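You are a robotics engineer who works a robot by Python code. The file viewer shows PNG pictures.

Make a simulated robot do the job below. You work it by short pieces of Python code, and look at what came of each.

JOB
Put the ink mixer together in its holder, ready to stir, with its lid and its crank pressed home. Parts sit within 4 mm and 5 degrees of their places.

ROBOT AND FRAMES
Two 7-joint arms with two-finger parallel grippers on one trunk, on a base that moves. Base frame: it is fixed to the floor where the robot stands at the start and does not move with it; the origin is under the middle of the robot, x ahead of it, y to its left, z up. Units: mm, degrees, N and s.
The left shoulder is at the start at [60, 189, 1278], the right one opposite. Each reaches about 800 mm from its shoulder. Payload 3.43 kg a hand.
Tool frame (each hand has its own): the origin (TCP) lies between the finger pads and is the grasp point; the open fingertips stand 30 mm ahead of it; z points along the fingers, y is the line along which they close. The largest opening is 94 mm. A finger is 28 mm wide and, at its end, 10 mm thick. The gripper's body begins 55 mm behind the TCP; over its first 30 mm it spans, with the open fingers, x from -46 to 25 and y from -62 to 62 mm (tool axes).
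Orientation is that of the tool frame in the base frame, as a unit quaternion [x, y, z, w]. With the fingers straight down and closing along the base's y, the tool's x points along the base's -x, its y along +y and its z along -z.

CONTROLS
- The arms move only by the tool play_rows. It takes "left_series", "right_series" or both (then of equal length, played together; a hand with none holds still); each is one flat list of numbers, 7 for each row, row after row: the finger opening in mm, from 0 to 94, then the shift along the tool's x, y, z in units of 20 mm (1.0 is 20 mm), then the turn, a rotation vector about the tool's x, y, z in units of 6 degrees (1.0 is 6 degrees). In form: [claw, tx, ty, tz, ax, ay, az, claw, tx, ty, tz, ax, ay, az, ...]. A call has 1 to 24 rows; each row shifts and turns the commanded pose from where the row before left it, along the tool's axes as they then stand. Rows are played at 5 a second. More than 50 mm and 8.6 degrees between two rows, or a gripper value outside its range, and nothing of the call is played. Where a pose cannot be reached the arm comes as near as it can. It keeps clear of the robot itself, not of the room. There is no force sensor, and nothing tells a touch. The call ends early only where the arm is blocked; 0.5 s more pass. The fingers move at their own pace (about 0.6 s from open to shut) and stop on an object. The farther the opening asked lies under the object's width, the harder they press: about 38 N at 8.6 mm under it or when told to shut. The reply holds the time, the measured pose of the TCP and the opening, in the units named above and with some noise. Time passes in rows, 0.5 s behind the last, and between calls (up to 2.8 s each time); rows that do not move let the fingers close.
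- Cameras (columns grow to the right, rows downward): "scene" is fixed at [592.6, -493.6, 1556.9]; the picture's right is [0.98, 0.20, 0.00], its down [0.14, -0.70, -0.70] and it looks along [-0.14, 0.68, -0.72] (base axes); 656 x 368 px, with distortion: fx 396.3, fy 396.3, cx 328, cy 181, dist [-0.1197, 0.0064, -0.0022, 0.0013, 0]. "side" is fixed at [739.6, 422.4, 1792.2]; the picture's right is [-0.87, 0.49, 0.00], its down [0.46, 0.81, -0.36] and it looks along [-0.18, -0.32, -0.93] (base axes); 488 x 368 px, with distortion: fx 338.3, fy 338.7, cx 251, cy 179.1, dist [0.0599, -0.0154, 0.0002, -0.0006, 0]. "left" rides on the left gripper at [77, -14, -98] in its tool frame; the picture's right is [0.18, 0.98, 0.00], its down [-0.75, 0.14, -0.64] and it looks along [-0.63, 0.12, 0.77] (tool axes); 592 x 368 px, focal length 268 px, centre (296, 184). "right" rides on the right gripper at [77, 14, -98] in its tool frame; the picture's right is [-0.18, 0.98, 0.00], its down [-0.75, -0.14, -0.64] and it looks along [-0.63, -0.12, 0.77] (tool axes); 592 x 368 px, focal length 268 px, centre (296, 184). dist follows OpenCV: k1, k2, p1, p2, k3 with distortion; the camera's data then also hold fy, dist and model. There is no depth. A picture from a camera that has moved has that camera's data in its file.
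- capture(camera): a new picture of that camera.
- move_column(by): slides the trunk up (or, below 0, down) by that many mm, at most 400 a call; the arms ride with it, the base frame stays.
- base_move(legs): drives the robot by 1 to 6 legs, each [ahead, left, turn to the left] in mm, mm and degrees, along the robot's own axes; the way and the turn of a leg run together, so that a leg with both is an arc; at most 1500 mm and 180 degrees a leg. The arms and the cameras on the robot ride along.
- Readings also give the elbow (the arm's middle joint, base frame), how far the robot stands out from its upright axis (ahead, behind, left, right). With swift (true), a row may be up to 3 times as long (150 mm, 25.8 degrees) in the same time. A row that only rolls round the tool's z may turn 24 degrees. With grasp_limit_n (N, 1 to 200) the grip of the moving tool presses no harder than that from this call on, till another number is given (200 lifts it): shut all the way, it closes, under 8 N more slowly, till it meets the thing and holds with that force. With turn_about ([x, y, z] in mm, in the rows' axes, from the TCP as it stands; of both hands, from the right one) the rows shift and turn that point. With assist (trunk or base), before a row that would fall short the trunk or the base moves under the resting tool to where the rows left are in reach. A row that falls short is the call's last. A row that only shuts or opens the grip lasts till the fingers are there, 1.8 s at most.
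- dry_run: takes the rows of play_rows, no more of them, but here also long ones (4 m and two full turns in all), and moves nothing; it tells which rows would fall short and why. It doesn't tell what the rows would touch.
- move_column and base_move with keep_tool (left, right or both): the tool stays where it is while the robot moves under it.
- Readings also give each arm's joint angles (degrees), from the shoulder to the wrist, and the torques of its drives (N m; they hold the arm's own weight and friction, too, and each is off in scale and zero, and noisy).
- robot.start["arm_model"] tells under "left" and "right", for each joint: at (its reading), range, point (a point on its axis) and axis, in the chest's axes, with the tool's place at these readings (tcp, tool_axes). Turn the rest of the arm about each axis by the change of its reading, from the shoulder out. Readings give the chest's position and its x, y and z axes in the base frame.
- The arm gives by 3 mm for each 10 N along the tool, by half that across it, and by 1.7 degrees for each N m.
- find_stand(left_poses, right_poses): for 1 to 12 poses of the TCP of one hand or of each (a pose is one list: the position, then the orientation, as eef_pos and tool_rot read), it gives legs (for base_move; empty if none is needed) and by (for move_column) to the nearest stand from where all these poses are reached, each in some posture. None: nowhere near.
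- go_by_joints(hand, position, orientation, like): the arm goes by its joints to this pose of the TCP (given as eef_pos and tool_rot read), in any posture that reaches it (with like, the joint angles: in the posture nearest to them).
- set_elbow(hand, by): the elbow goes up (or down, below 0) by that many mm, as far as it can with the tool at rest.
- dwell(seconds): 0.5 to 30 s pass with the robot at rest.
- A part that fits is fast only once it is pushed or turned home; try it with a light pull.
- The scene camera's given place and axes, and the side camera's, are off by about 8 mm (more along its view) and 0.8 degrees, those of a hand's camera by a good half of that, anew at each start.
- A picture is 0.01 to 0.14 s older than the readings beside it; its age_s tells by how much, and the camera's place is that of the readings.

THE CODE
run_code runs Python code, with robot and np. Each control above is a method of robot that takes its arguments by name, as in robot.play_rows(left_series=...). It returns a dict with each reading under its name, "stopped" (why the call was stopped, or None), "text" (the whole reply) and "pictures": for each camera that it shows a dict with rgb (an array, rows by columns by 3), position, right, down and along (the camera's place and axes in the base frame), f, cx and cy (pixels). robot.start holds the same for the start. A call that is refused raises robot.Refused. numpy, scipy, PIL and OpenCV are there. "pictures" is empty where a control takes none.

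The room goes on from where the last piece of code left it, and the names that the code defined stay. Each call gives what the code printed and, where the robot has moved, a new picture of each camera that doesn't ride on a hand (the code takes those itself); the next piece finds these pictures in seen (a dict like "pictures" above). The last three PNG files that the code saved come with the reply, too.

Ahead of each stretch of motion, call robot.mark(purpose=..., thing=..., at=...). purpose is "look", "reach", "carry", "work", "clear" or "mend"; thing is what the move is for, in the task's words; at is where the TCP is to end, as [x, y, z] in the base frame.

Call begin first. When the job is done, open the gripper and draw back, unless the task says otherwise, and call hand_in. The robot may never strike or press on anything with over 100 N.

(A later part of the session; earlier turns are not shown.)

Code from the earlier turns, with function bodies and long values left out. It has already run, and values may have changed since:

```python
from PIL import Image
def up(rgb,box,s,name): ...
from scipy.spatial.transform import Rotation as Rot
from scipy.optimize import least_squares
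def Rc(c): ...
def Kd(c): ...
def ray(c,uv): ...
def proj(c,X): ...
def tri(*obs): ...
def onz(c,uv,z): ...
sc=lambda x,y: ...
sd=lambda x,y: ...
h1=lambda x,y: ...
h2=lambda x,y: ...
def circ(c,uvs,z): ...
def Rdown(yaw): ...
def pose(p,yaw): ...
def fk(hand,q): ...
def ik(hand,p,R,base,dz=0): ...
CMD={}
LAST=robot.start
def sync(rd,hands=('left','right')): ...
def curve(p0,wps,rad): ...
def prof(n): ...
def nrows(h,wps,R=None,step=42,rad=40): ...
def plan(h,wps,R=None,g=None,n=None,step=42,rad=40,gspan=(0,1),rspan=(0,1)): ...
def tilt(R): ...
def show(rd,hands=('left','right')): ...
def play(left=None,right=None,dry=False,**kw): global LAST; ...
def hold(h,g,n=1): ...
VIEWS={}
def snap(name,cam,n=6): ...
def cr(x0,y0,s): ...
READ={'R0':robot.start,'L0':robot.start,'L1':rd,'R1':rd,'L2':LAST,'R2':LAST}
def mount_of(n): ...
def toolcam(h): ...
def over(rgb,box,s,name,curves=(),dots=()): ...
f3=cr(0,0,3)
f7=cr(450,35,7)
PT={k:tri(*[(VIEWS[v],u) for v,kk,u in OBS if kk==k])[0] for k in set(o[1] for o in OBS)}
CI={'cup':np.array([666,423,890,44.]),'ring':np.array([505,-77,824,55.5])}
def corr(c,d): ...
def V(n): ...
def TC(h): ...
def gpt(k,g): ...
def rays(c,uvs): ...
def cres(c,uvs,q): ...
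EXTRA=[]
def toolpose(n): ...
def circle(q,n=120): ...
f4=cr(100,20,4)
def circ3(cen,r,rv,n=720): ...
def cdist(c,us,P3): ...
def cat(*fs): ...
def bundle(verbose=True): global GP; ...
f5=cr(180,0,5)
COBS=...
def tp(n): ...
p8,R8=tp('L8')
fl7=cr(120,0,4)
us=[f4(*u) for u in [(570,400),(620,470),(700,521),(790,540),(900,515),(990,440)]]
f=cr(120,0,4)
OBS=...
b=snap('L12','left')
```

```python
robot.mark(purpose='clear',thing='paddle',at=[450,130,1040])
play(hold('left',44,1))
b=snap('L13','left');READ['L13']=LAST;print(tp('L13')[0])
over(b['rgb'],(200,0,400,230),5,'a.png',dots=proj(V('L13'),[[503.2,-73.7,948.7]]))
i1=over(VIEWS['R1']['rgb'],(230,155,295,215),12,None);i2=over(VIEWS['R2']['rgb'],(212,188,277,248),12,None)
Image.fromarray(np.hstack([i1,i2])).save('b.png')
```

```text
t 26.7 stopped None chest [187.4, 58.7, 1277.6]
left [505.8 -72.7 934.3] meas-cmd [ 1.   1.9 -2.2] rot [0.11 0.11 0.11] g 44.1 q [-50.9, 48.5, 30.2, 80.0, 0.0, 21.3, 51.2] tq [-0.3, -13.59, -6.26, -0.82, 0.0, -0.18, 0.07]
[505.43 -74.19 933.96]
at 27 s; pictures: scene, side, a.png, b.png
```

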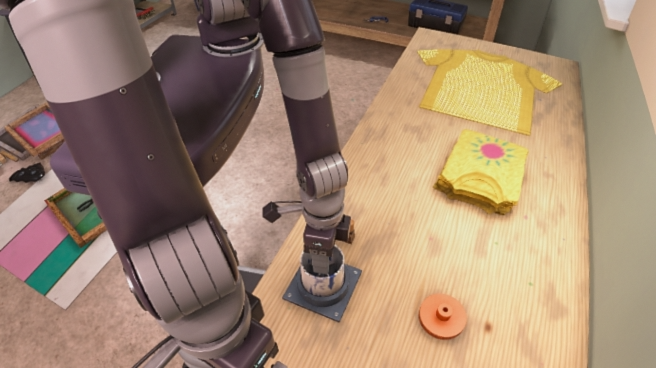

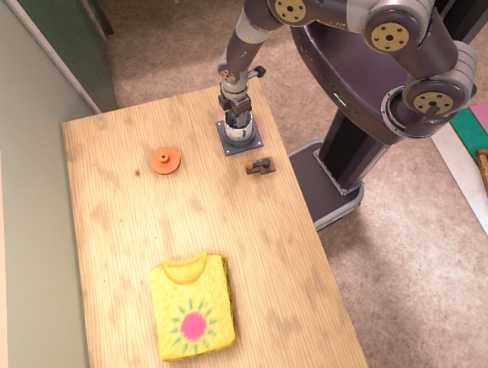

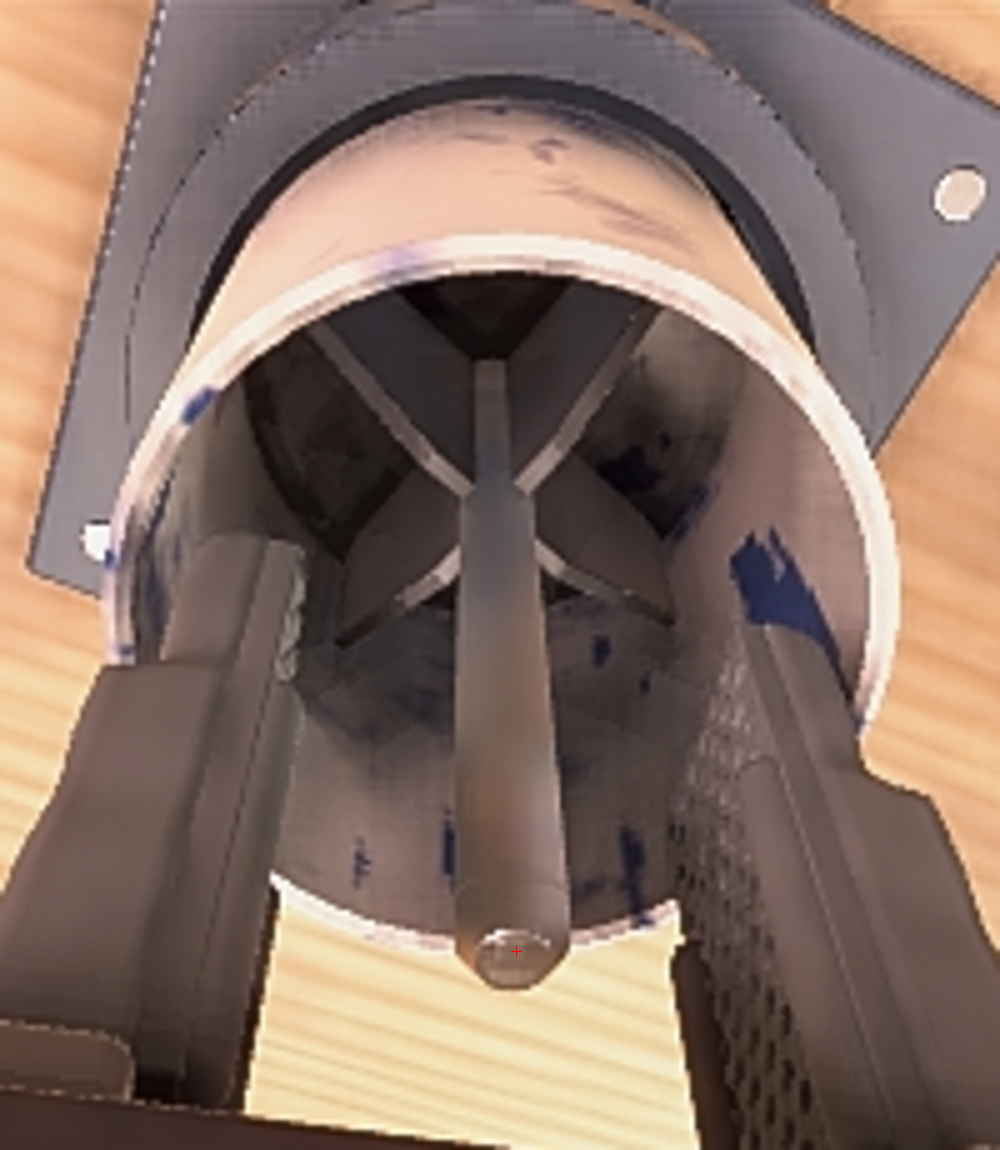

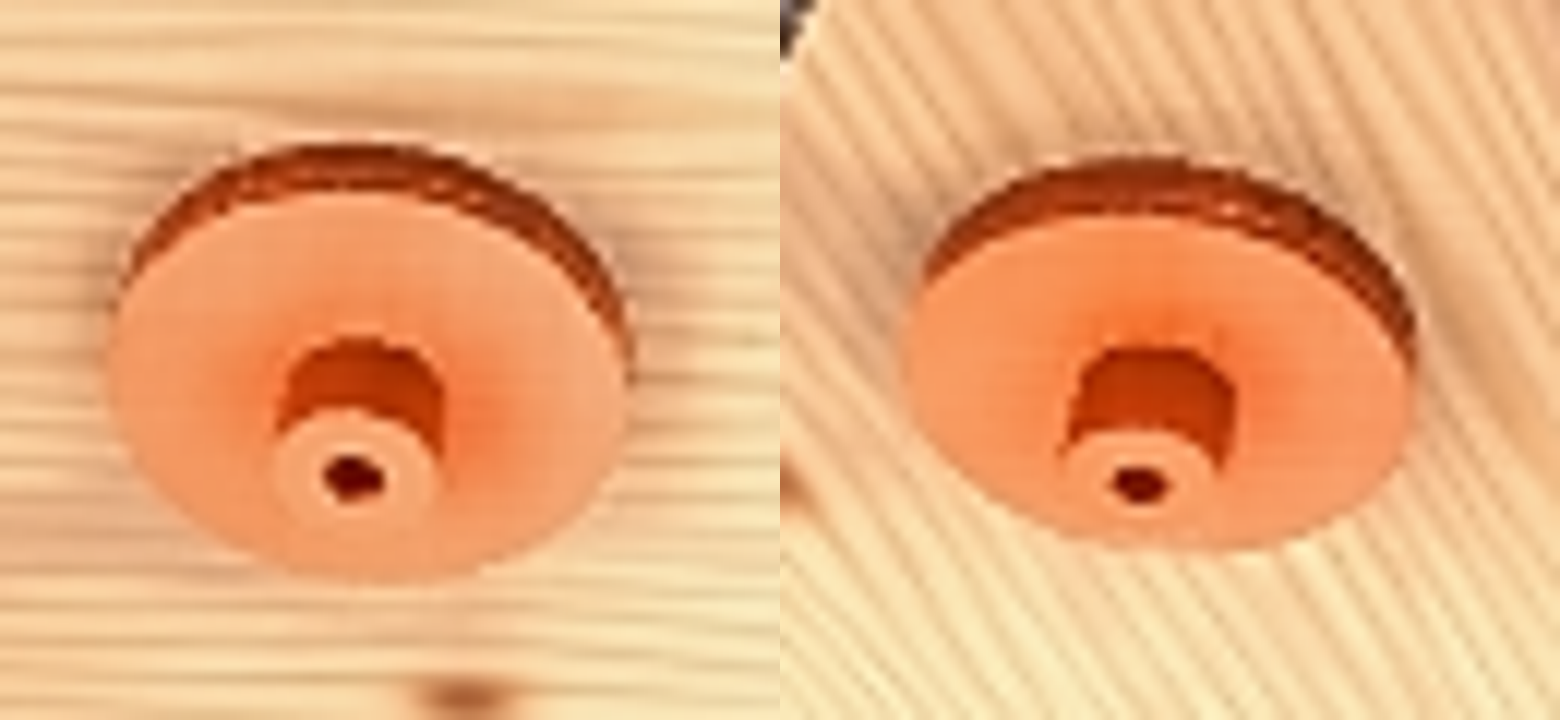

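```python
fa=cr(230,155,12);fb=lambda x,y:cr(212,188,12)(x-780,y);f=cr(200,0,5)
COBS+=[('R1','lid',[fa(*u) for u in [(360,193),(200,232),(106,370),(190,520),(380,588),(560,520),(630,385),(540,243)]]),
       ('R2','lid',[fb(*u) for u in [(1140,215),(980,248),(900,350),(990,490),(1190,553),(1360,490),(1416,380),(1320,258)]]),
       ('L13','cup2',[f(*u) for u in [(510,232),(350,262),(215,360),(125,480),(103,590),(660,258),(790,350),(880,490),(901,600),(870,730),(300,905),(420,948),(620,940)]])]
CI['lid']=np.array([754.7,-103.2,813,47.])
EXTRA.append(lambda Pp,I:(I['lid'][:2]-Pp['lidhole'][:2])/.1)
OBS+=[('L13','s1',f(960,193)),('L13','tip2',f(514,960))];PT['tip2']=np.array([503.2,-73.7,948.7])
EXTRA.append(lambda Pp,I:[(Pp['tip2'][2]-Pp['shafttop'][2]-11.5)/.7])
bundle()
lh=PT['lidhole']
wl=[(504.8,-74.6,1015),(455,120,1040)];wr=[(640,-290,1060),(lh[0],lh[1],960),(lh[0],lh[1],890)]
n=14
A=plan('left',wl,Rdown(-12),n=10,rad=30,rspan=(.3,1));A=(A[0]+[44.,0,0,0,0,0,0]*4,A[1],A[2]);B=plan('right',wr,Rdown(70),g=56,n=n,rad=70)
print(nrows('left',wl,Rdown(-12)),nrows('right',wr,rad=70))
play(A,B,dry=True)
```

```text
rms 9.690743313665413
left [-2.65  2.23  2.69 -0.19  0.12  0.1 ] +- [0.22 0.69 0.81 0.12 0.09 0.07]
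right [ 2.65 -5.31  3.48 -0.58  0.   -0.36] +- [0.21 0.68 0.81 0.09 0.07 0.06]
g [ 13.32  29.41  23.66 -62.65  38.95  21.39]
hub [484.27  69.31 834.76] +- [0.43 0.5  1.26]
knob [538.67  57.58 862.23] +- [0.5  0.51 1.26]
knot [ 848.79 -109.52  799.74] +- [0.99 0.72 1.64]
lidhole [ 754.81 -103.11  834.83] +- [0.76 0.54 1.43]
pink [729.09  93.18 797.1 ] +- [0.83 0.63 1.5 ]
s1 [463.77  -9.82 807.05] +- [0.42 0.39 1.32]
s2 [567.79 -33.34 806.1 ] +- [0.6  0.53 1.39]
s3 [ 543.45 -136.73  806.45] +- [0.51 0.42 1.3 ]
s4 [ 440.56 -113.18  806.28] +- [0.5  0.49 1.32]
shafttop [583.25 305.81 937.3 ] +- [0.51 0.45 1.13]
tip2 [503.96 -73.4  948.8 ] +- [0.9  0.39 1.33]
v1 [565.32 275.4  799.57] +- [0.61 0.52 1.41]
v2 [552.79 323.38 800.38] +- [0.58 0.55 1.37]
cup [669.89 424.4  892.92  42.98] +- [0.51 0.47 1.14 0.14]
ring [503.38 -72.87 834.86  54.79] +- [0.55 0.41 1.44 0.29]
cup2 [503.4  -73.65 900.33  42.97] +- [0.4  0.32 1.19 0.14]
lid [ 754.81 -103.11  813.01   46.84] +- [0.77 0.55 1.53 0.43]
big ('L11', 'pink') [-149.26  130.56]
big ('R1', 'ring') [ 0.8  -0.02 -0.55  0.28  2.68  1.05]
big ('L3', 'cup') [-0.63  0.02 -0.43  0.26  0.9  -0.29 -1.16  0.4   0.46  2.6  -2.65]
big ('L7', 'cup2') [-0.71 -1.07  0.1   3.09 -0.82 -0.35 -0.74 -0.41  0.38  0.13 -0.45  0.14
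  1.23  1.08]
big ('L13', 'cup2') [-0.57 -0.29  2.84 -0.42 -0.4  -1.05  2.01  1.58 -0.17 -0.11  0.85  0.24
 -0.6 ]
9 14
every row is in reach
at 27 s; pictures: scene, side
```

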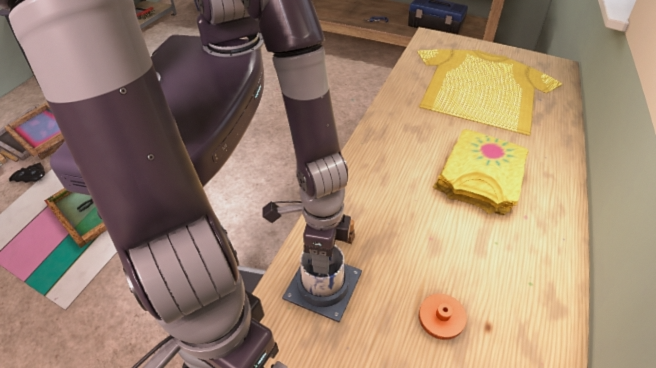

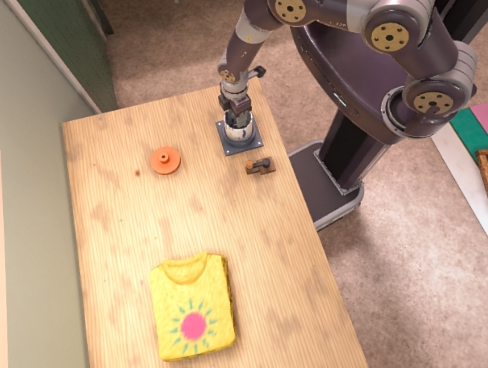

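```python
OBS[:]=[o for o in OBS if not(o[0]=='L11' and o[1]=='pink')]
robot.mark(purpose='reach',thing='lid of the ink mixer',at=[float(lh[0]),float(lh[1]),845])
play(A,B)
a=snap('L14','left');b=snap('R6','right');READ['L14']=READ['R6']=LAST;print(tp('L14')[0],tp('R6')[0])
over(a['rgb'],(0,0,592,300),3,'a.png',curves=[proj(V('L14'),circle(CI['cup2']))],dots=proj(V('L14'),[PT[k] for k in('s1','s2','s3','s4','hub','knob','tip2')]))
over(b['rgb'],(0,0,592,300),3,'b.png',curves=[proj(V('R6'),circle(CI['lid']))],dots=proj(V('R6'),[PT[k] for k in('lidhole','knot','tip2','s2','s3')]));
```

```text
t 30.0 stopped None chest [189.1, 60.4, 1277.7]
left [ 454.7  121.3 1041.5] meas-cmd [-0.3  1.3  1.5] rot [ -0.11   0.23 -11.82] g 44.1 q [-31.5, 9.2, 41.1, 121.6, 0.5, 8.3, 19.3] tq [0.02, -6.97, -5.31, -0.4, 0.13, -0.01, -0.03]
right [ 756.7 -105.4  889.1] meas-cmd [ 1.89 -2.29 -0.9 ] rot [ 0.24  0.12 70.37] g 55.8 q [-2.8, 76.8, 11.4, 53.0, 0.2, 38.9, -67.8] tq [0.02, -21.95, -13.06, -3.86, 0.1, 0.01, 0.04]
[ 453.67  121.93 1040.05] [ 755.86 -105.73  888.3 ]
at 30 s; pictures: scene, side, a.png, b.png
```

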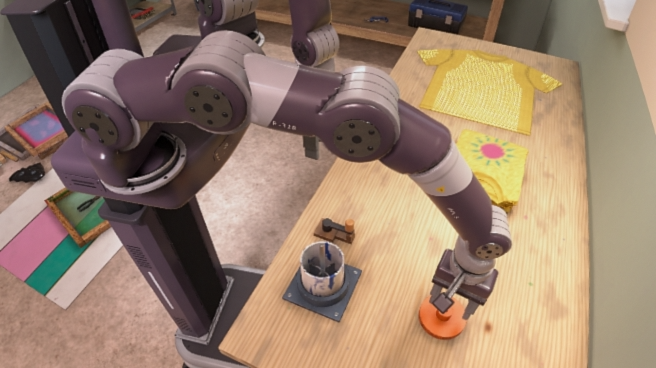

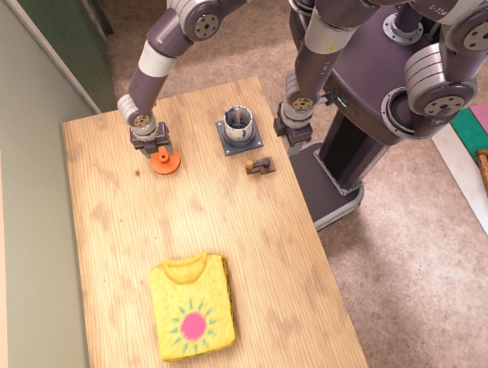

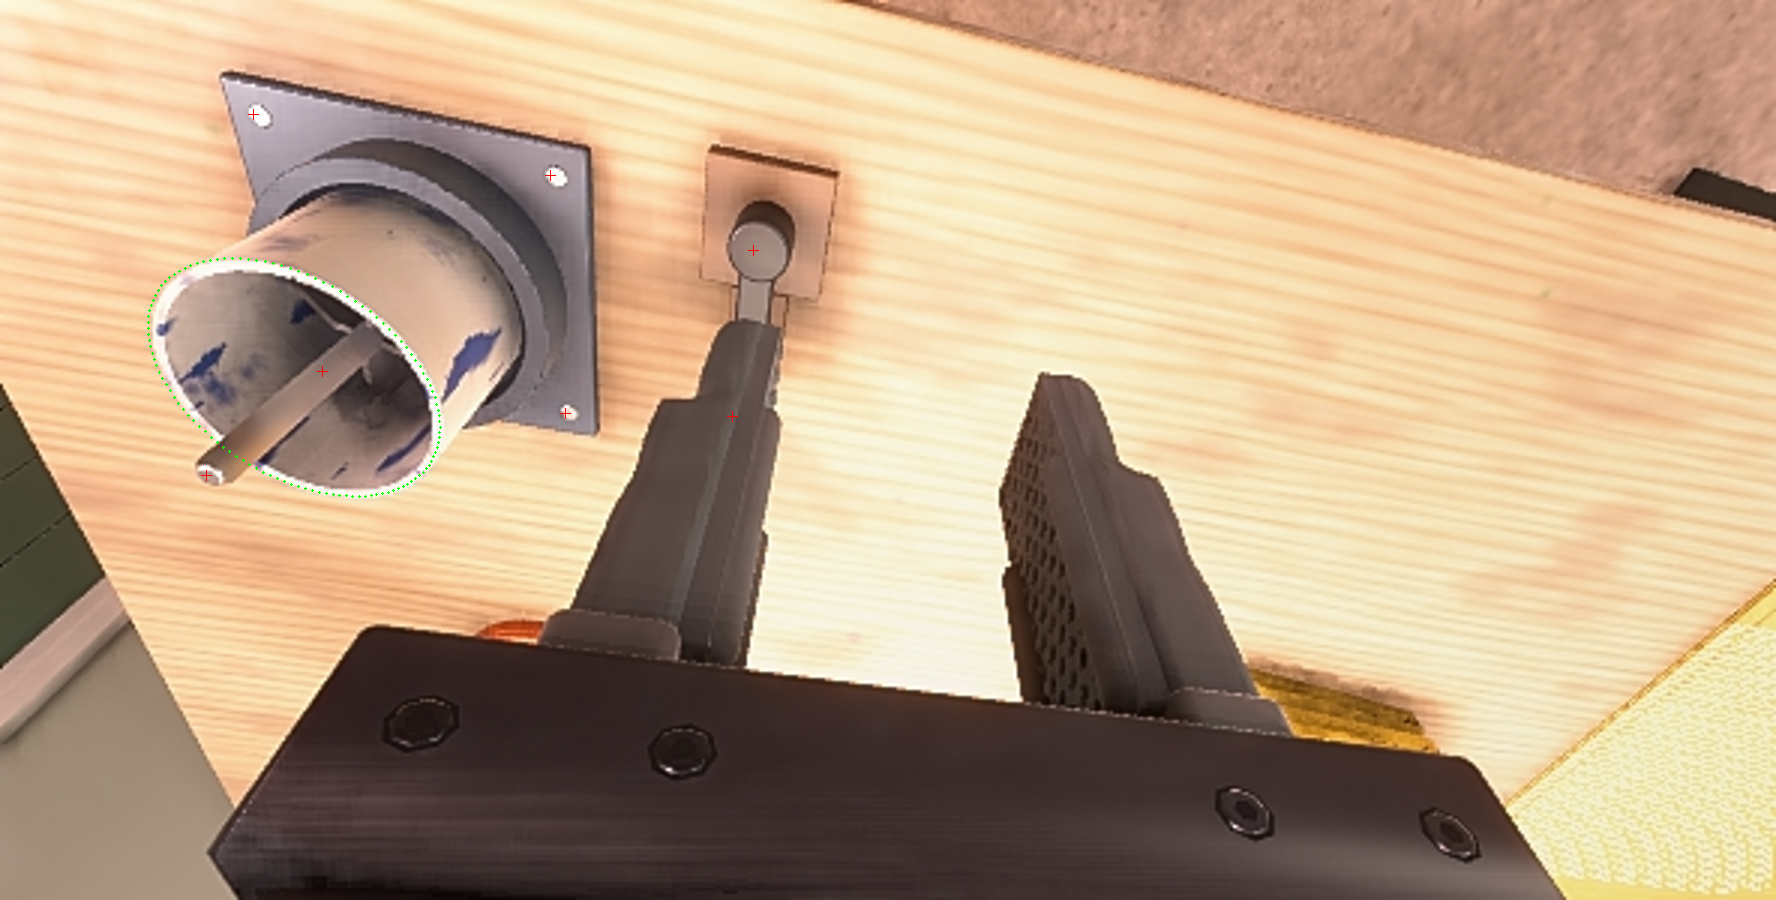

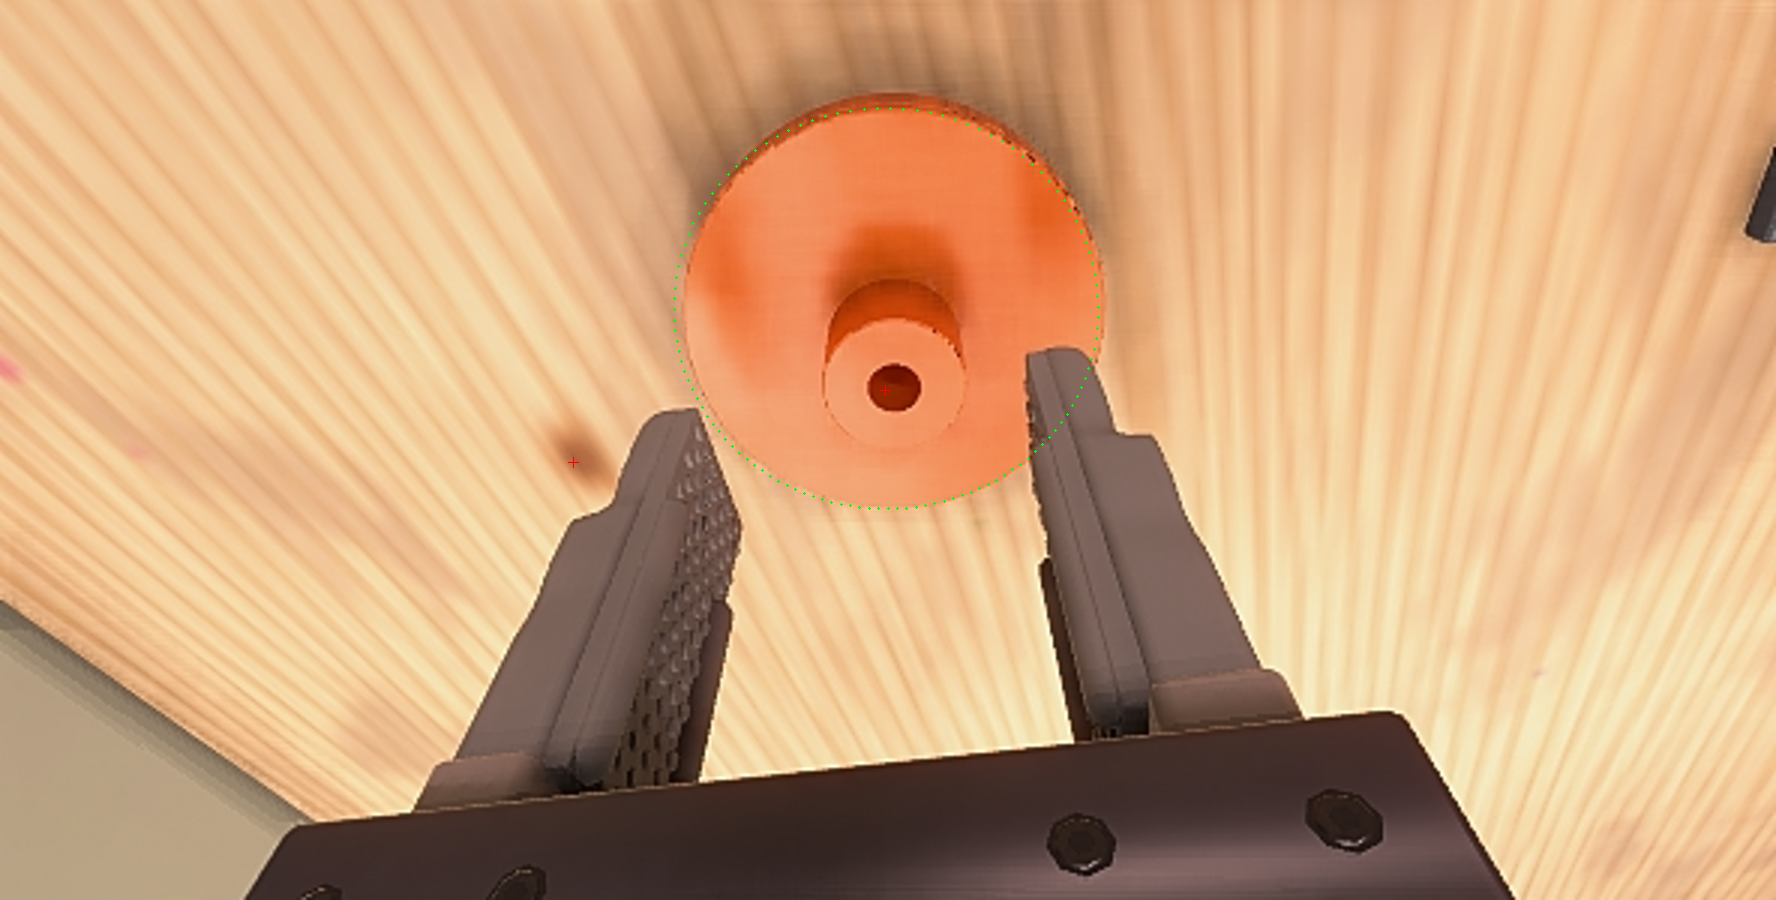

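```python
OBS+=[('L14','s4',f3(260,115)),('L14','s1',f3(555,176)),('L14','s2',f3(568,413)),('L14','hub',f3(758,250)),('L14','tip2',f3(209,474)),('R6','lidhole',f3(894,387)),('R6','knot',f3(577,455))]
COBS+=[('R6','lid',[f3(*u) for u in [(895,108),(790,134),(715,205),(684,300),(700,395),(780,480),(890,509),(1000,478),(1102,290),(1075,205),(1000,135)]])]
GOBS_extra=None
bundle()
p6,R6_=tp('R6');print(p6,CMD['right'][0],R6_.inv().apply(PT['lidhole']-p6))
off=(p6+np.array(LAST['right_eef_pos']))/2-CMD['right'][0];print(off)
tg=np.r_[PT['lidhole'][:2],CI['lid'][2]+32]-off
play(right=plan('right',[(tg[0],tg[1],872),tg],step=16,rad=8))
b=snap('R7','right');READ['R7']=LAST;print(tp('R7')[0])
over(b['rgb'],(150,20,450,250),5,'b.png',curves=[proj(V('R7'),circle(CI['lid']))],dots=proj(V('R7'),[PT['lidhole']]));
```

```text
rms 0.7058116067713195
left [-2.63  2.59  2.72 -0.03  0.13  0.07] +- [0.21 0.68 0.81 0.1  0.08 0.06]
right [ 2.59 -5.02  3.49 -0.49  0.02 -0.34] +- [0.2  0.67 0.81 0.08 0.06 0.06]
g [ 13.3   29.39  23.68 -62.85  38.8   21.31]
hub [483.86  69.72 834.14] +- [0.39 0.4  1.19]
knob [538.31  57.84 861.77] +- [0.48 0.49 1.23]
knot [ 848.07 -110.24  798.64] +- [0.91 0.59 1.52]
lidhole [ 754.01 -102.79  834.17] +- [0.57 0.46 1.26]
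pink [728.95  92.68 797.27] +- [0.78 0.59 1.44]
s1 [463.31  -9.57 806.48] +- [0.38 0.34 1.22]
s2 [567.24 -33.31 805.81] +- [0.53 0.44 1.28]
s3 [ 543.04 -136.5   806.  ] +- [0.48 0.4  1.25]
s4 [ 440.19 -112.83  805.66] +- [0.44 0.44 1.21]
shafttop [583.15 305.84 937.38] +- [0.49 0.43 1.1 ]
tip2 [503.38 -73.4  949.2 ] +- [0.49 0.34 1.11]
v1 [564.89 275.39 799.92] +- [0.58 0.51 1.37]
v2 [552.36 323.32 800.73] +- [0.56 0.53 1.34]
cup [669.9  424.45 892.83  42.99] +- [0.49 0.46 1.14 0.14]
ring [502.99 -72.75 834.5   54.81] +- [0.52 0.4  1.41 0.28]
cup2 [503.14 -73.56 900.2   42.98] +- [0.38 0.31 1.17 0.14]
lid [ 754.03 -102.77  813.27   46.64] +- [0.57 0.46 1.33 0.25]
big ('R1', 'ring') [ 0.85 -0.07 -0.6   0.37  2.66  1.  ]
big ('L3', 'cup') [-0.54  0.07 -0.46  0.32  0.9  -0.38 -1.24  0.4   0.61  2.45 -2.66]
big ('L7', 'cup2') [-0.9  -1.24 -0.03  3.03 -0.81 -0.35 -0.77 -0.46  0.3   0.06 -0.52  0.08
  1.15  0.95]
big ('L13', 'cup2') [-0.47 -0.22  2.85 -0.47 -0.46 -0.97  2.04  1.55 -0.2  -0.11  0.95  0.39
 -0.46]
[ 756.52 -106.06  888.55] [ 754.81 -103.11  890.  ] [-2.14  3.39 54.38]
[ 1.8  -2.62 -1.18]
t 31.2 stopped None chest [189.1, 60.4, 1277.7]
right [ 751.3 -101.7  845.7] meas-cmd [-0.91 -1.53 -0.75] rot [ 0.24  0.   70.37] g 55.8 q [-3.3, 84.3, 10.5, 47.5, 0.2, 37.6, -67.4] tq [-0.49, -21.56, -13.74, -4.31, 0.1, 0.06, 0.07]
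[ 751.32 -101.11  845.37]
at 31 s; pictures: scene, side, b.png
```

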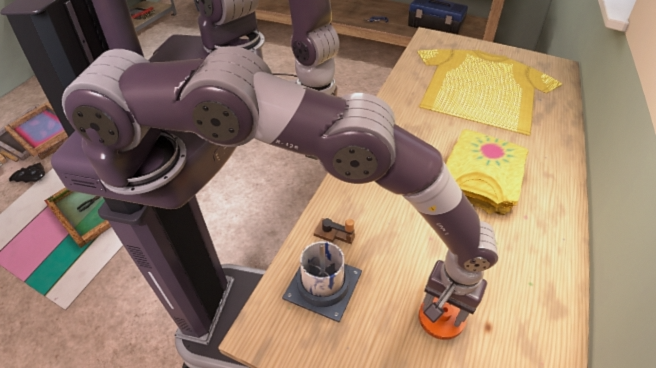

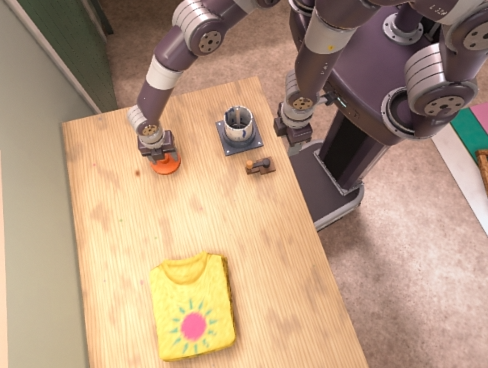

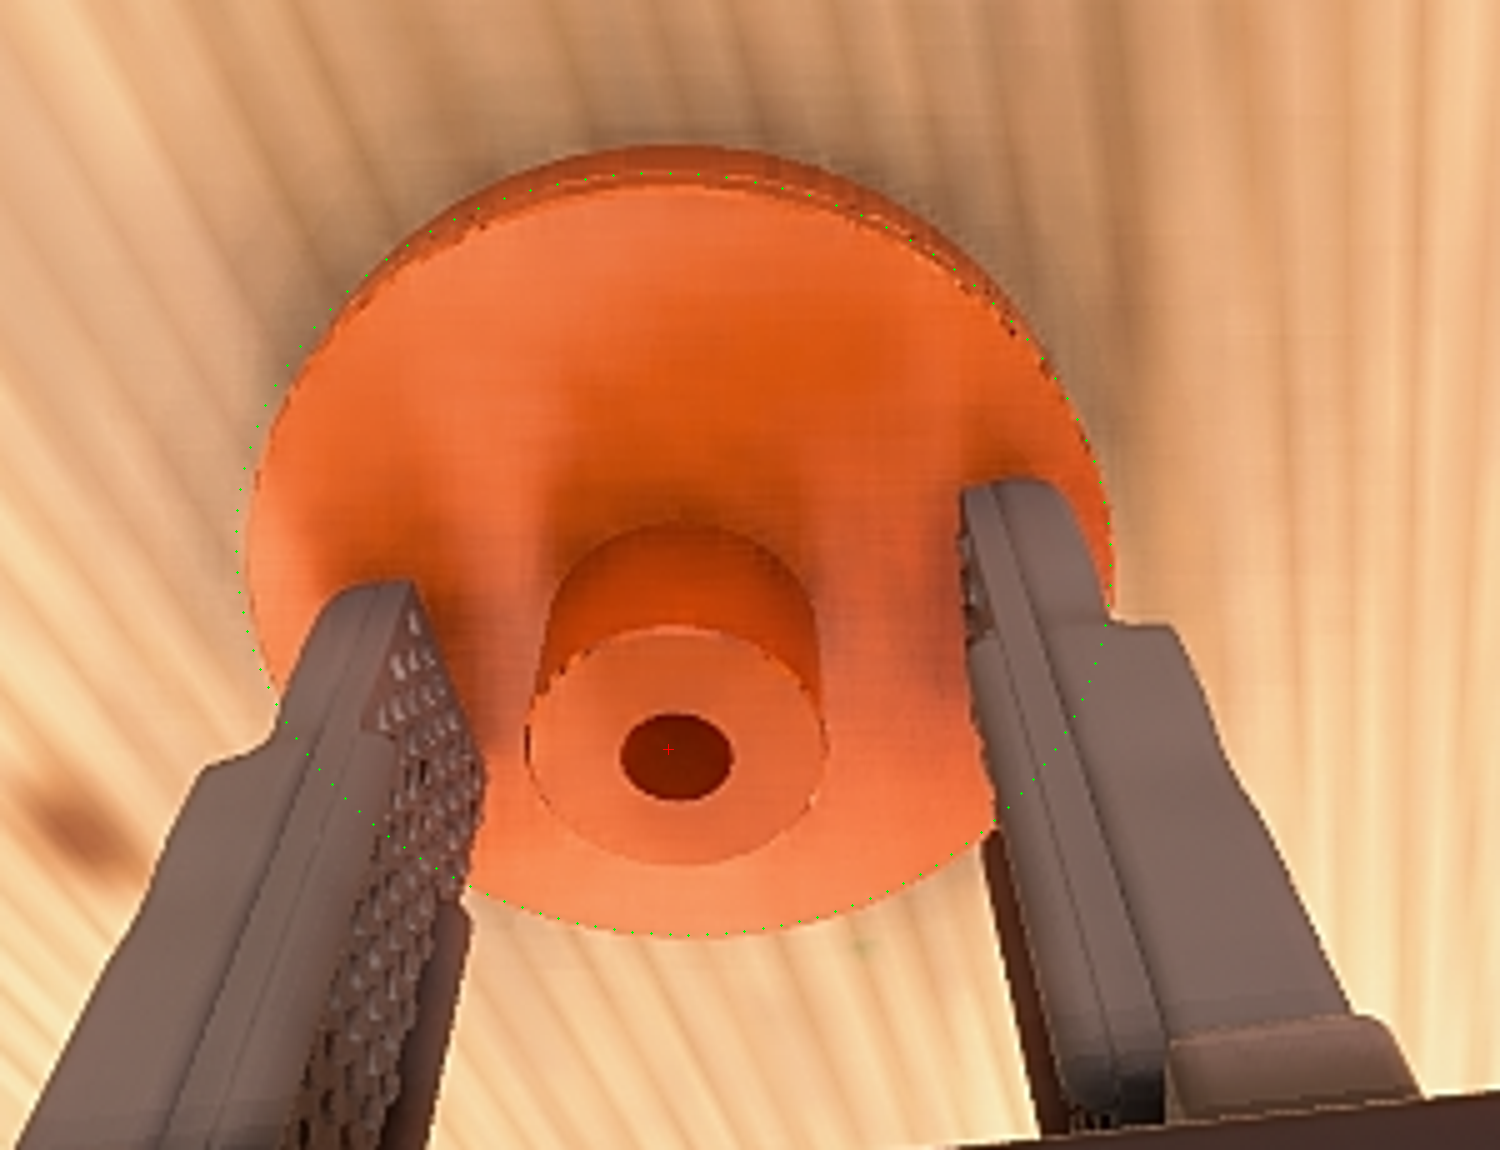

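```python
f=cr(150,20,5)
OBS+=[('R7','lidhole',f(677,756))]
GOBS_R7=[f(412,581),f(486,772),f(962,492)]
p=CMD['right'][0]+[1.6,-0.8,-1.0]
A=cat('right',lambda:plan('right',[p],g=40,n=1),lambda:hold('right',18,2))
play(right=A)
b=snap('R8','right');READ['R8']=LAST;print(tp('R8')[0])
over(b['rgb'],(150,20,450,250),5,'b.png',curves=[proj(V('R8'),circle(CI['lid']))],dots=proj(V('R8'),[PT['lidhole']]));
```

```text
t 32.5 stopped None chest [189.0, 60.3, 1277.7]
right [ 752.2 -102.7  847.2] meas-cmd [-1.61 -1.73  1.75] rot [-0.37 -0.12 70.3 ] g 28.5 q [-3.3, 84.3, 10.6, 47.5, -0.3, 37.1, -67.0] tq [-0.44, -21.12, -12.89, -3.88, 0.02, 0.01, 0.09]
[ 752.03 -102.06  845.42]
at 33 s; pictures: scene, side, b.png
```

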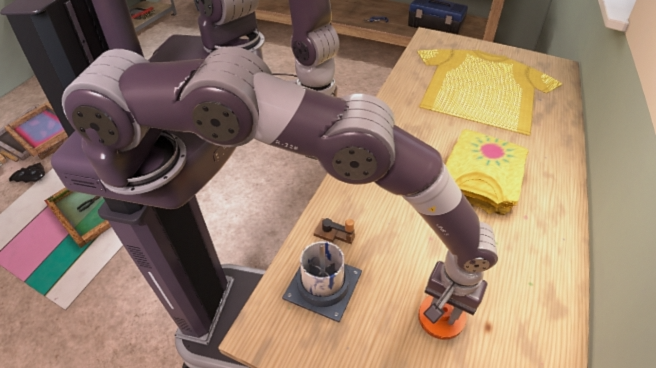

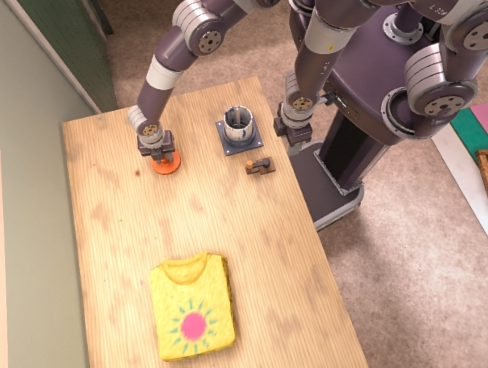

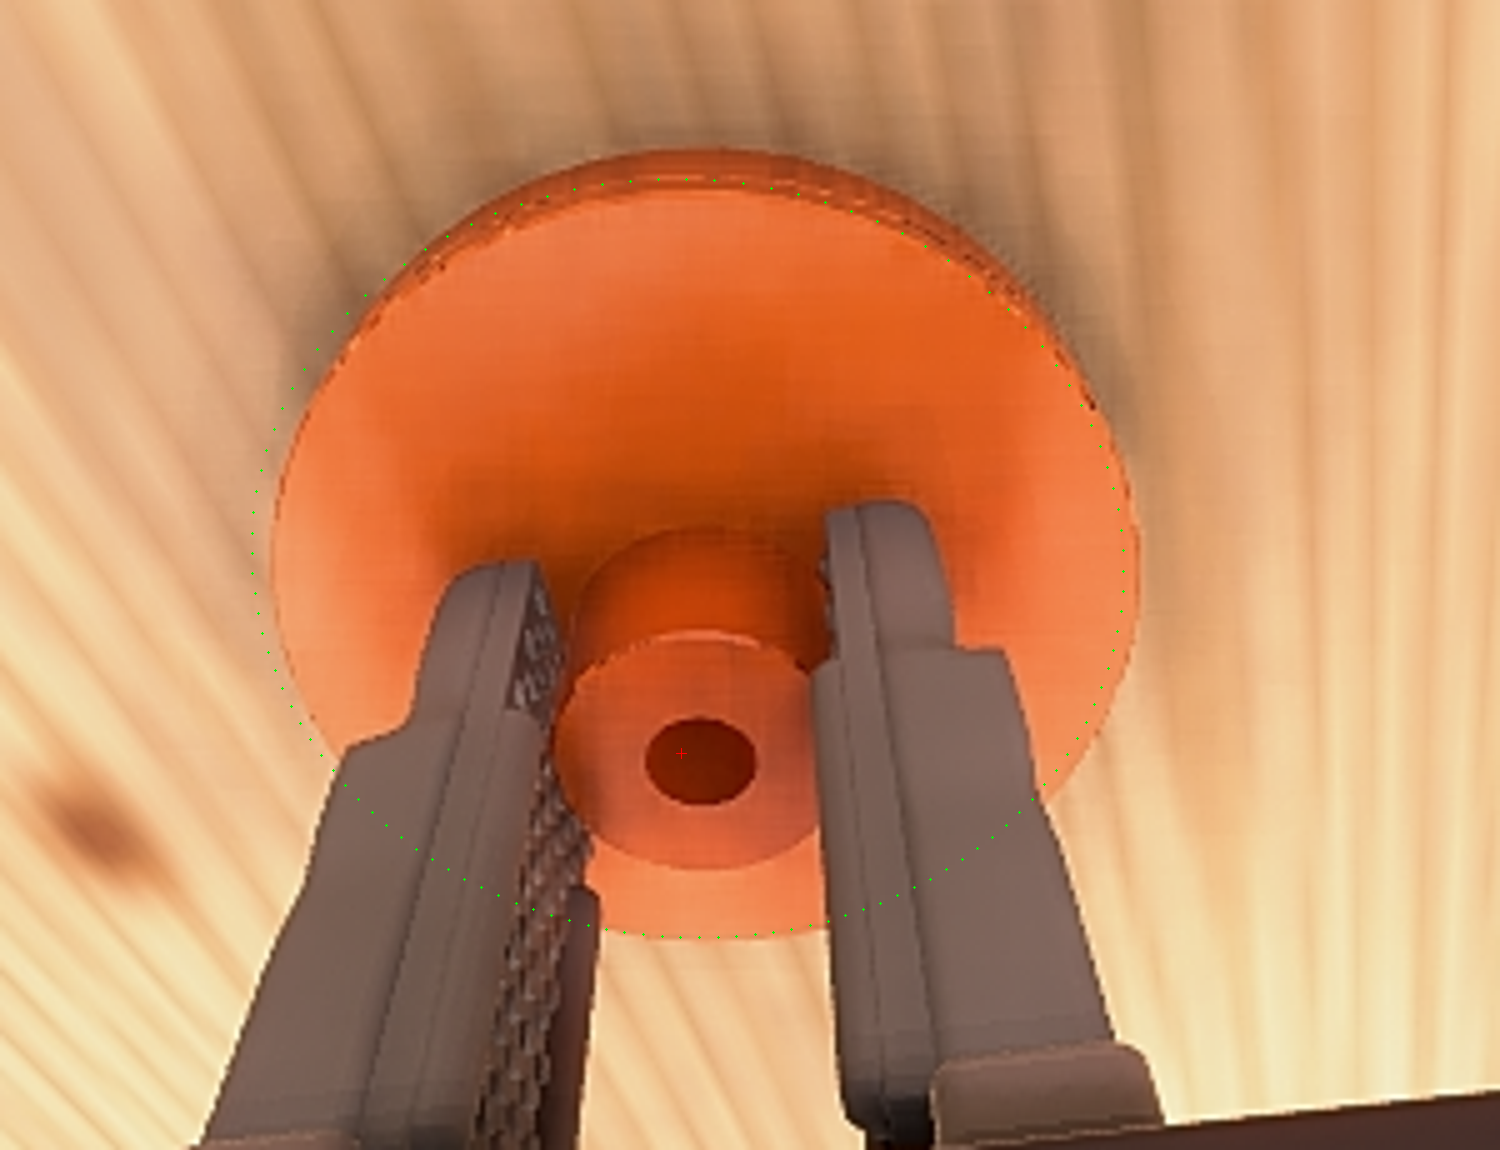

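```python
bundle(False)
p8,R8=tp('R7');zt=p8[2]-PT['lidhole'][2];print(zt)
o,v=ray(TC('right'),f(700,761));HOLE=o+v*(zt-o[2])/v[2];print('hole in tool',HOLE)
t2=PT['tip2'];tg=np.r_[(t2-Rdown(70).apply(HOLE))[:2],1003];print(tg)
robot.mark(purpose='carry',thing='lid over the shaft onto the cup',at=[float(tg[0]),float(tg[1]),935])
A=plan('right',[(752,-101,930),(610,-85,1030),(tg[0],tg[1],1030),tg],rad=50)
play(right=A,dry=True)
play(right=A)
a=snap('L15','left');b=snap('R9','right');READ['L15']=READ['R9']=LAST;print(tp('R9')[0])
over(a['rgb'],(0,10,240,240),6,'a.png',curves=[proj(V('L15'),circle(CI['cup2']))],dots=proj(V('L15'),[PT[k] for k in('s1','s2','s3','s4','tip2')]))
over(b['rgb'],(120,0,520,250),4,'b.png',curves=[proj(V('R9'),circle(CI['ring'])),proj(V('R9'),circle(CI['cup2']))],dots=proj(V('R9'),[PT[k] for k in('s1','s2','s3','s4','hub','knob')]));
```

```text
10.62394904446603
hole in tool [-0.85 -0.28 10.62]
[ 502.76  -74.05 1003.  ]
every row is in reach
t 35.3 stopped None chest [187.0, 60.5, 1281.2]
right [ 500.3  -75.6 1001.4] meas-cmd [-2.46 -1.55 -1.6 ] rot [ 0.    0.   70.37] g 28.5 q [-11.9, 21.6, 39.3, 117.0, 1.2, 1.9, -59.8] tq [-0.22, -11.94, -9.58, -0.98, -0.08, 0.11, 0.12]
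[ 499.82  -77.03 1001.48]
at 35 s; pictures: scene, side, a.png, b.png
```

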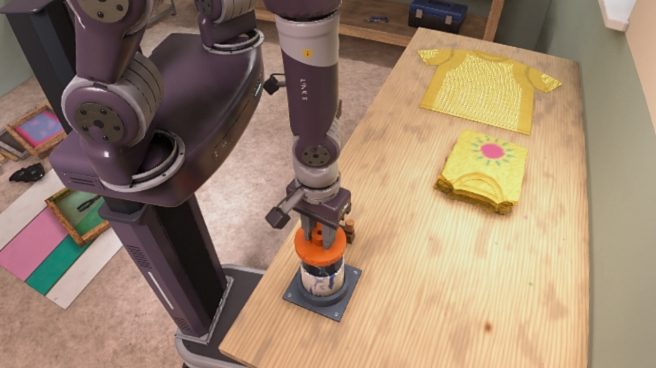

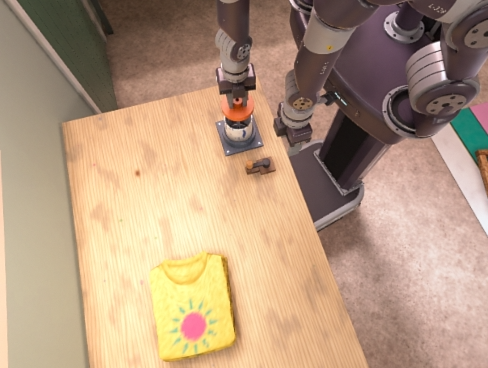

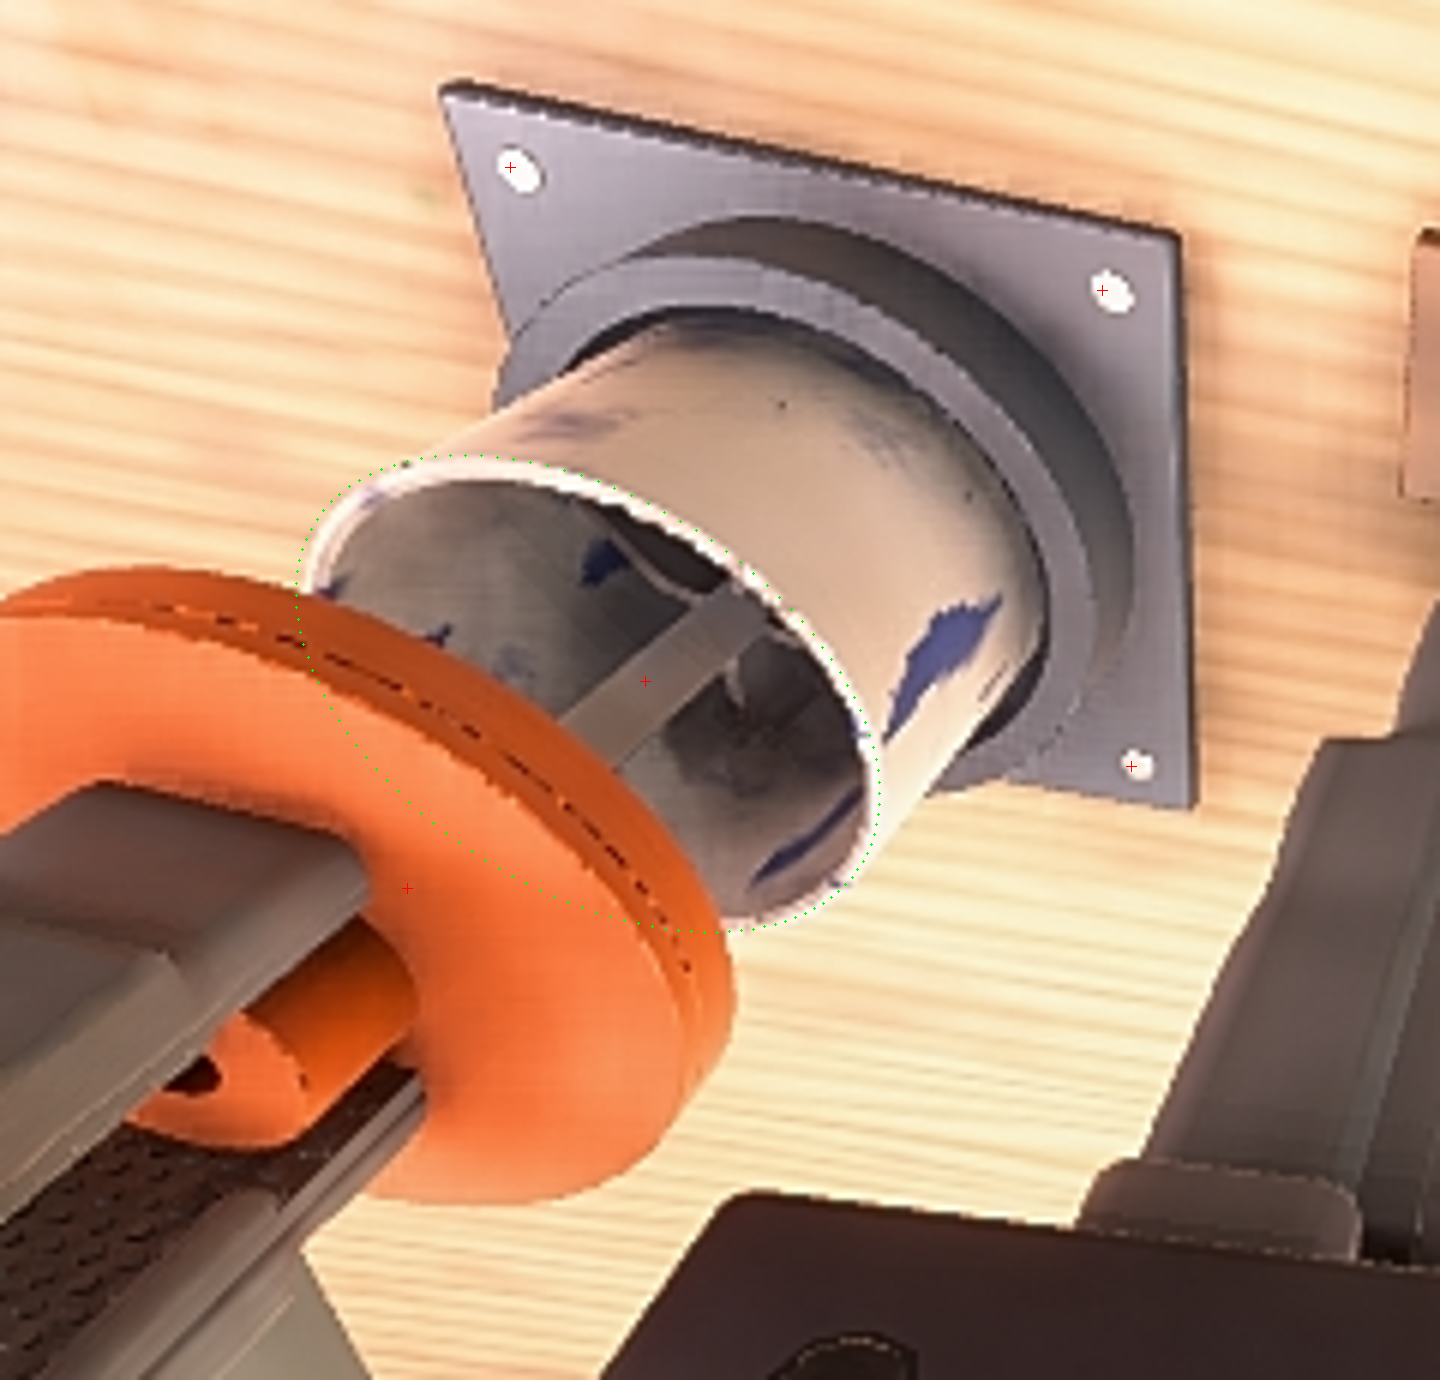

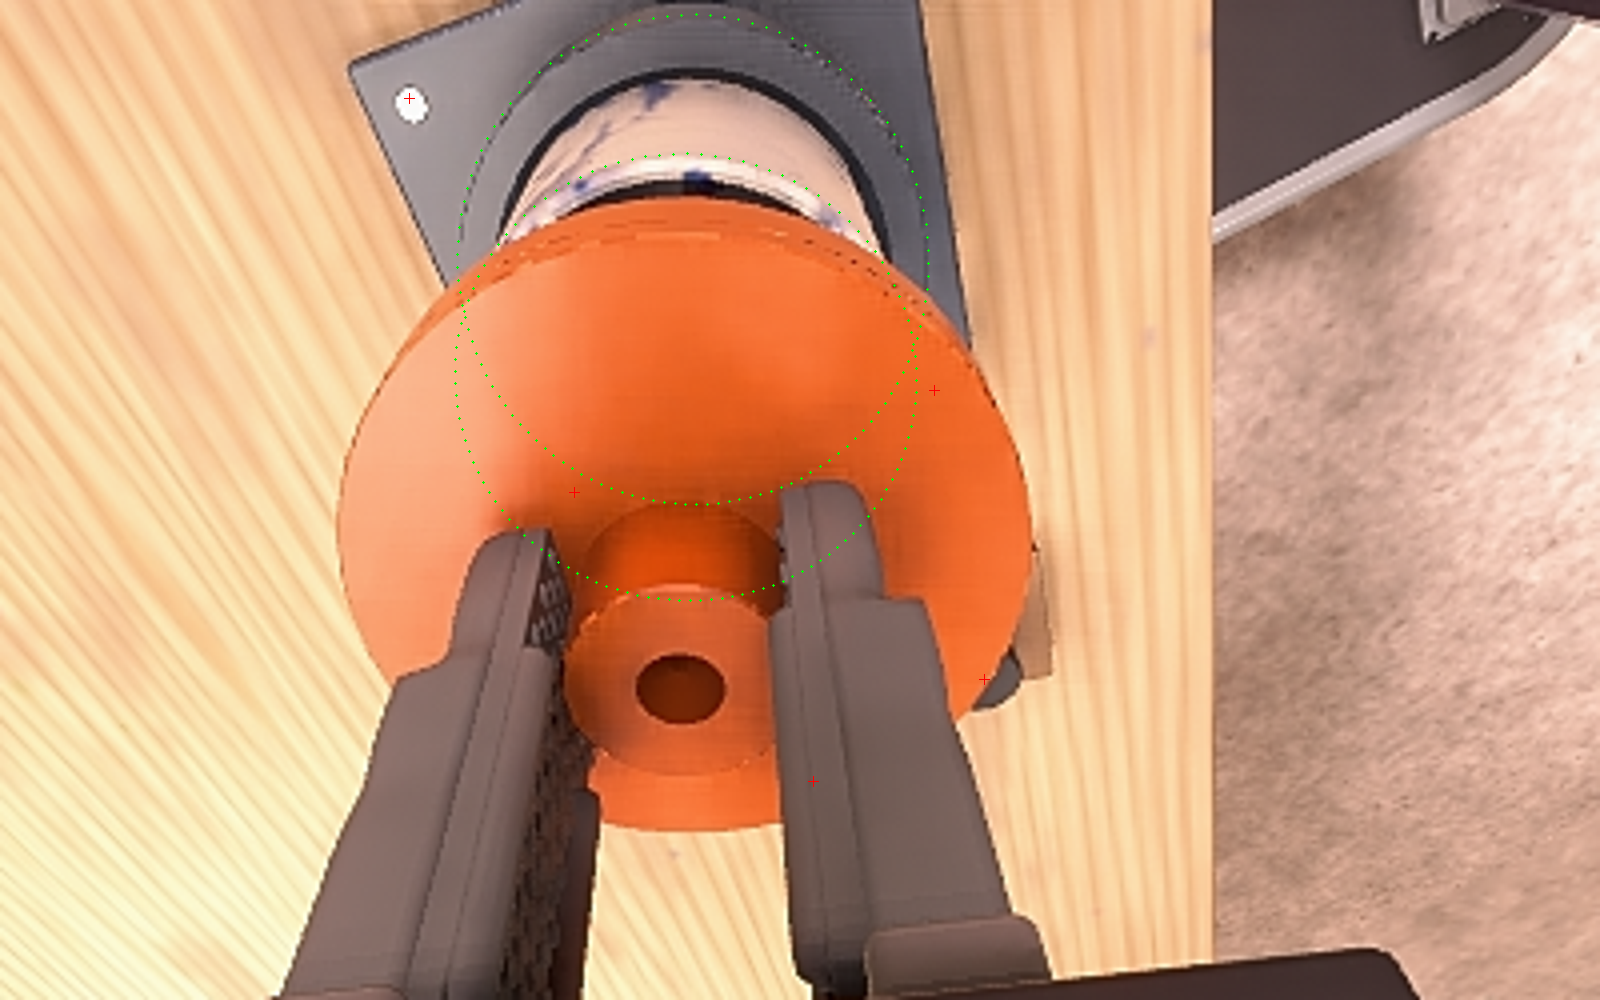

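```python
fa=cr(0,10,6);fb=cr(120,0,4)
OBS+=[('L15','s4',fa(519,171)),('L15','s1',fa(1112,292)),('L15','s2',fa(1137,765)),('R9','s3',fb(411,104)),('R9','hole2',fb(681,689)),('L15','hole2',fa(189,1071))]
COBS+=[('R9','cup2',[fb(*u) for u in [(690,157),(600,172),(520,220),(780,175),(850,222)]]),
       ('L15','cup2',[fa(*u) for u in [(304,570),(345,497),(470,455),(600,478),(740,560),(850,685),(884,790),(850,885),(760,930)]]),
       ('R9','lid2',[fb(*u) for u in [(337,520),(350,625),(348,445),(1033,530),(1015,640),(1015,445),(690,832),(610,825),(770,826),(690,236),(560,257),(820,258)]]),
       ('L15','lid2',[fa(*u) for u in [(40,618),(200,635),(400,722),(560,845),(660,980),(675,1110),(600,1188),(480,1206),(380,1198)]])]
CI['lid2']=np.array([500.5,-75,969.,46.6]);PT['hole2']=np.array([500.5,-75,990.6])
EXTRA.append(lambda Pp,I:np.r_[(I['lid2'][:2]-Pp['hole2'][:2])/.25,(I['lid2'][3]-I['lid'][3])/.1])
bundle()
p,R=tp('R9');print(p,(R*Rdown(70).inv()).as_rotvec(degrees=True),p+R.apply(HOLE))
print('needed',PT['tip2']-PT['hole2'],PT['tip2']-CI['lid2'][:3])
```

```text
rms 0.7719108935722563
left [-2.61  2.54  2.65 -0.06  0.13  0.08] +- [0.2  0.67 0.81 0.09 0.07 0.06]
right [ 2.55 -5.01  3.44 -0.48  0.04 -0.33] +- [0.2  0.66 0.81 0.08 0.06 0.06]
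g [ 13.31  29.39  23.79 -62.92  38.76  21.28]
hole2 [501.49 -75.09 988.33] +- [0.39 0.38 1.11]
hub [483.86  69.96 834.15] +- [0.36 0.38 1.17]
knob [538.31  58.06 861.8 ] +- [0.46 0.48 1.22]
knot [ 848.1  -109.94  798.61] +- [0.85 0.56 1.48]
lidhole [ 753.97 -102.35  834.1 ] +- [0.47 0.41 1.18]
pink [728.94  92.9  797.4 ] +- [0.75 0.57 1.41]
s1 [463.35  -9.27 806.25] +- [0.35 0.31 1.17]
s2 [567.16 -33.03 805.77] +- [0.48 0.4  1.23]
s3 [ 543.08 -136.07  806.07] +- [0.43 0.36 1.23]
s4 [ 440.25 -112.54  805.68] +- [0.39 0.41 1.18]
shafttop [583.08 305.98 937.47] +- [0.48 0.42 1.09]
tip2 [503.45 -73.28 949.14] +- [0.45 0.31 1.1 ]
v1 [564.85 275.58 800.09] +- [0.56 0.49 1.37]
v2 [552.32 323.49 800.91] +- [0.53 0.52 1.33]
cup [669.79 424.5  893.03  42.95] +- [0.47 0.45 1.12 0.11]
ring [503.   -72.54 834.46  54.82] +- [0.5  0.38 1.39 0.28]
cup2 [502.96 -73.51 900.56  42.95] +- [0.33 0.27 1.1  0.11]
lid [ 754.   -102.32  813.04   46.87] +- [0.47 0.41 1.24 0.15]
lid2 [500.9  -75.53 968.4   46.91] +- [0.37 0.34 1.1  0.14]
big ('L15', 'hole2') [-1.7 -5.9]
big ('R1', 'ring') [ 0.96 -0.11 -0.57  0.4   2.74  0.97]
big ('L3', 'cup') [-0.56  0.06 -0.45  0.31  0.9  -0.35 -1.21  0.42  0.61  2.51 -2.62]
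big ('L7', 'cup2') [-0.75 -1.07  0.14  3.17 -0.76 -0.35 -0.81 -0.52  0.23 -0.03 -0.58  0.04
  1.16  1.01]
big ('L13', 'cup2') [-0.45 -0.18  2.92 -0.37 -0.35 -0.96  2.06  1.57 -0.18 -0.09  1.01  0.43
 -0.44]
[ 500.02  -77.32 1001.09] [ 0.13 -0.11  0.29] [500.59 -76.59 990.47]
needed [  1.96   1.81 -39.19] [  2.55   2.25 -19.26]
at 35 s; pictures: none, as the robot has not moved
```

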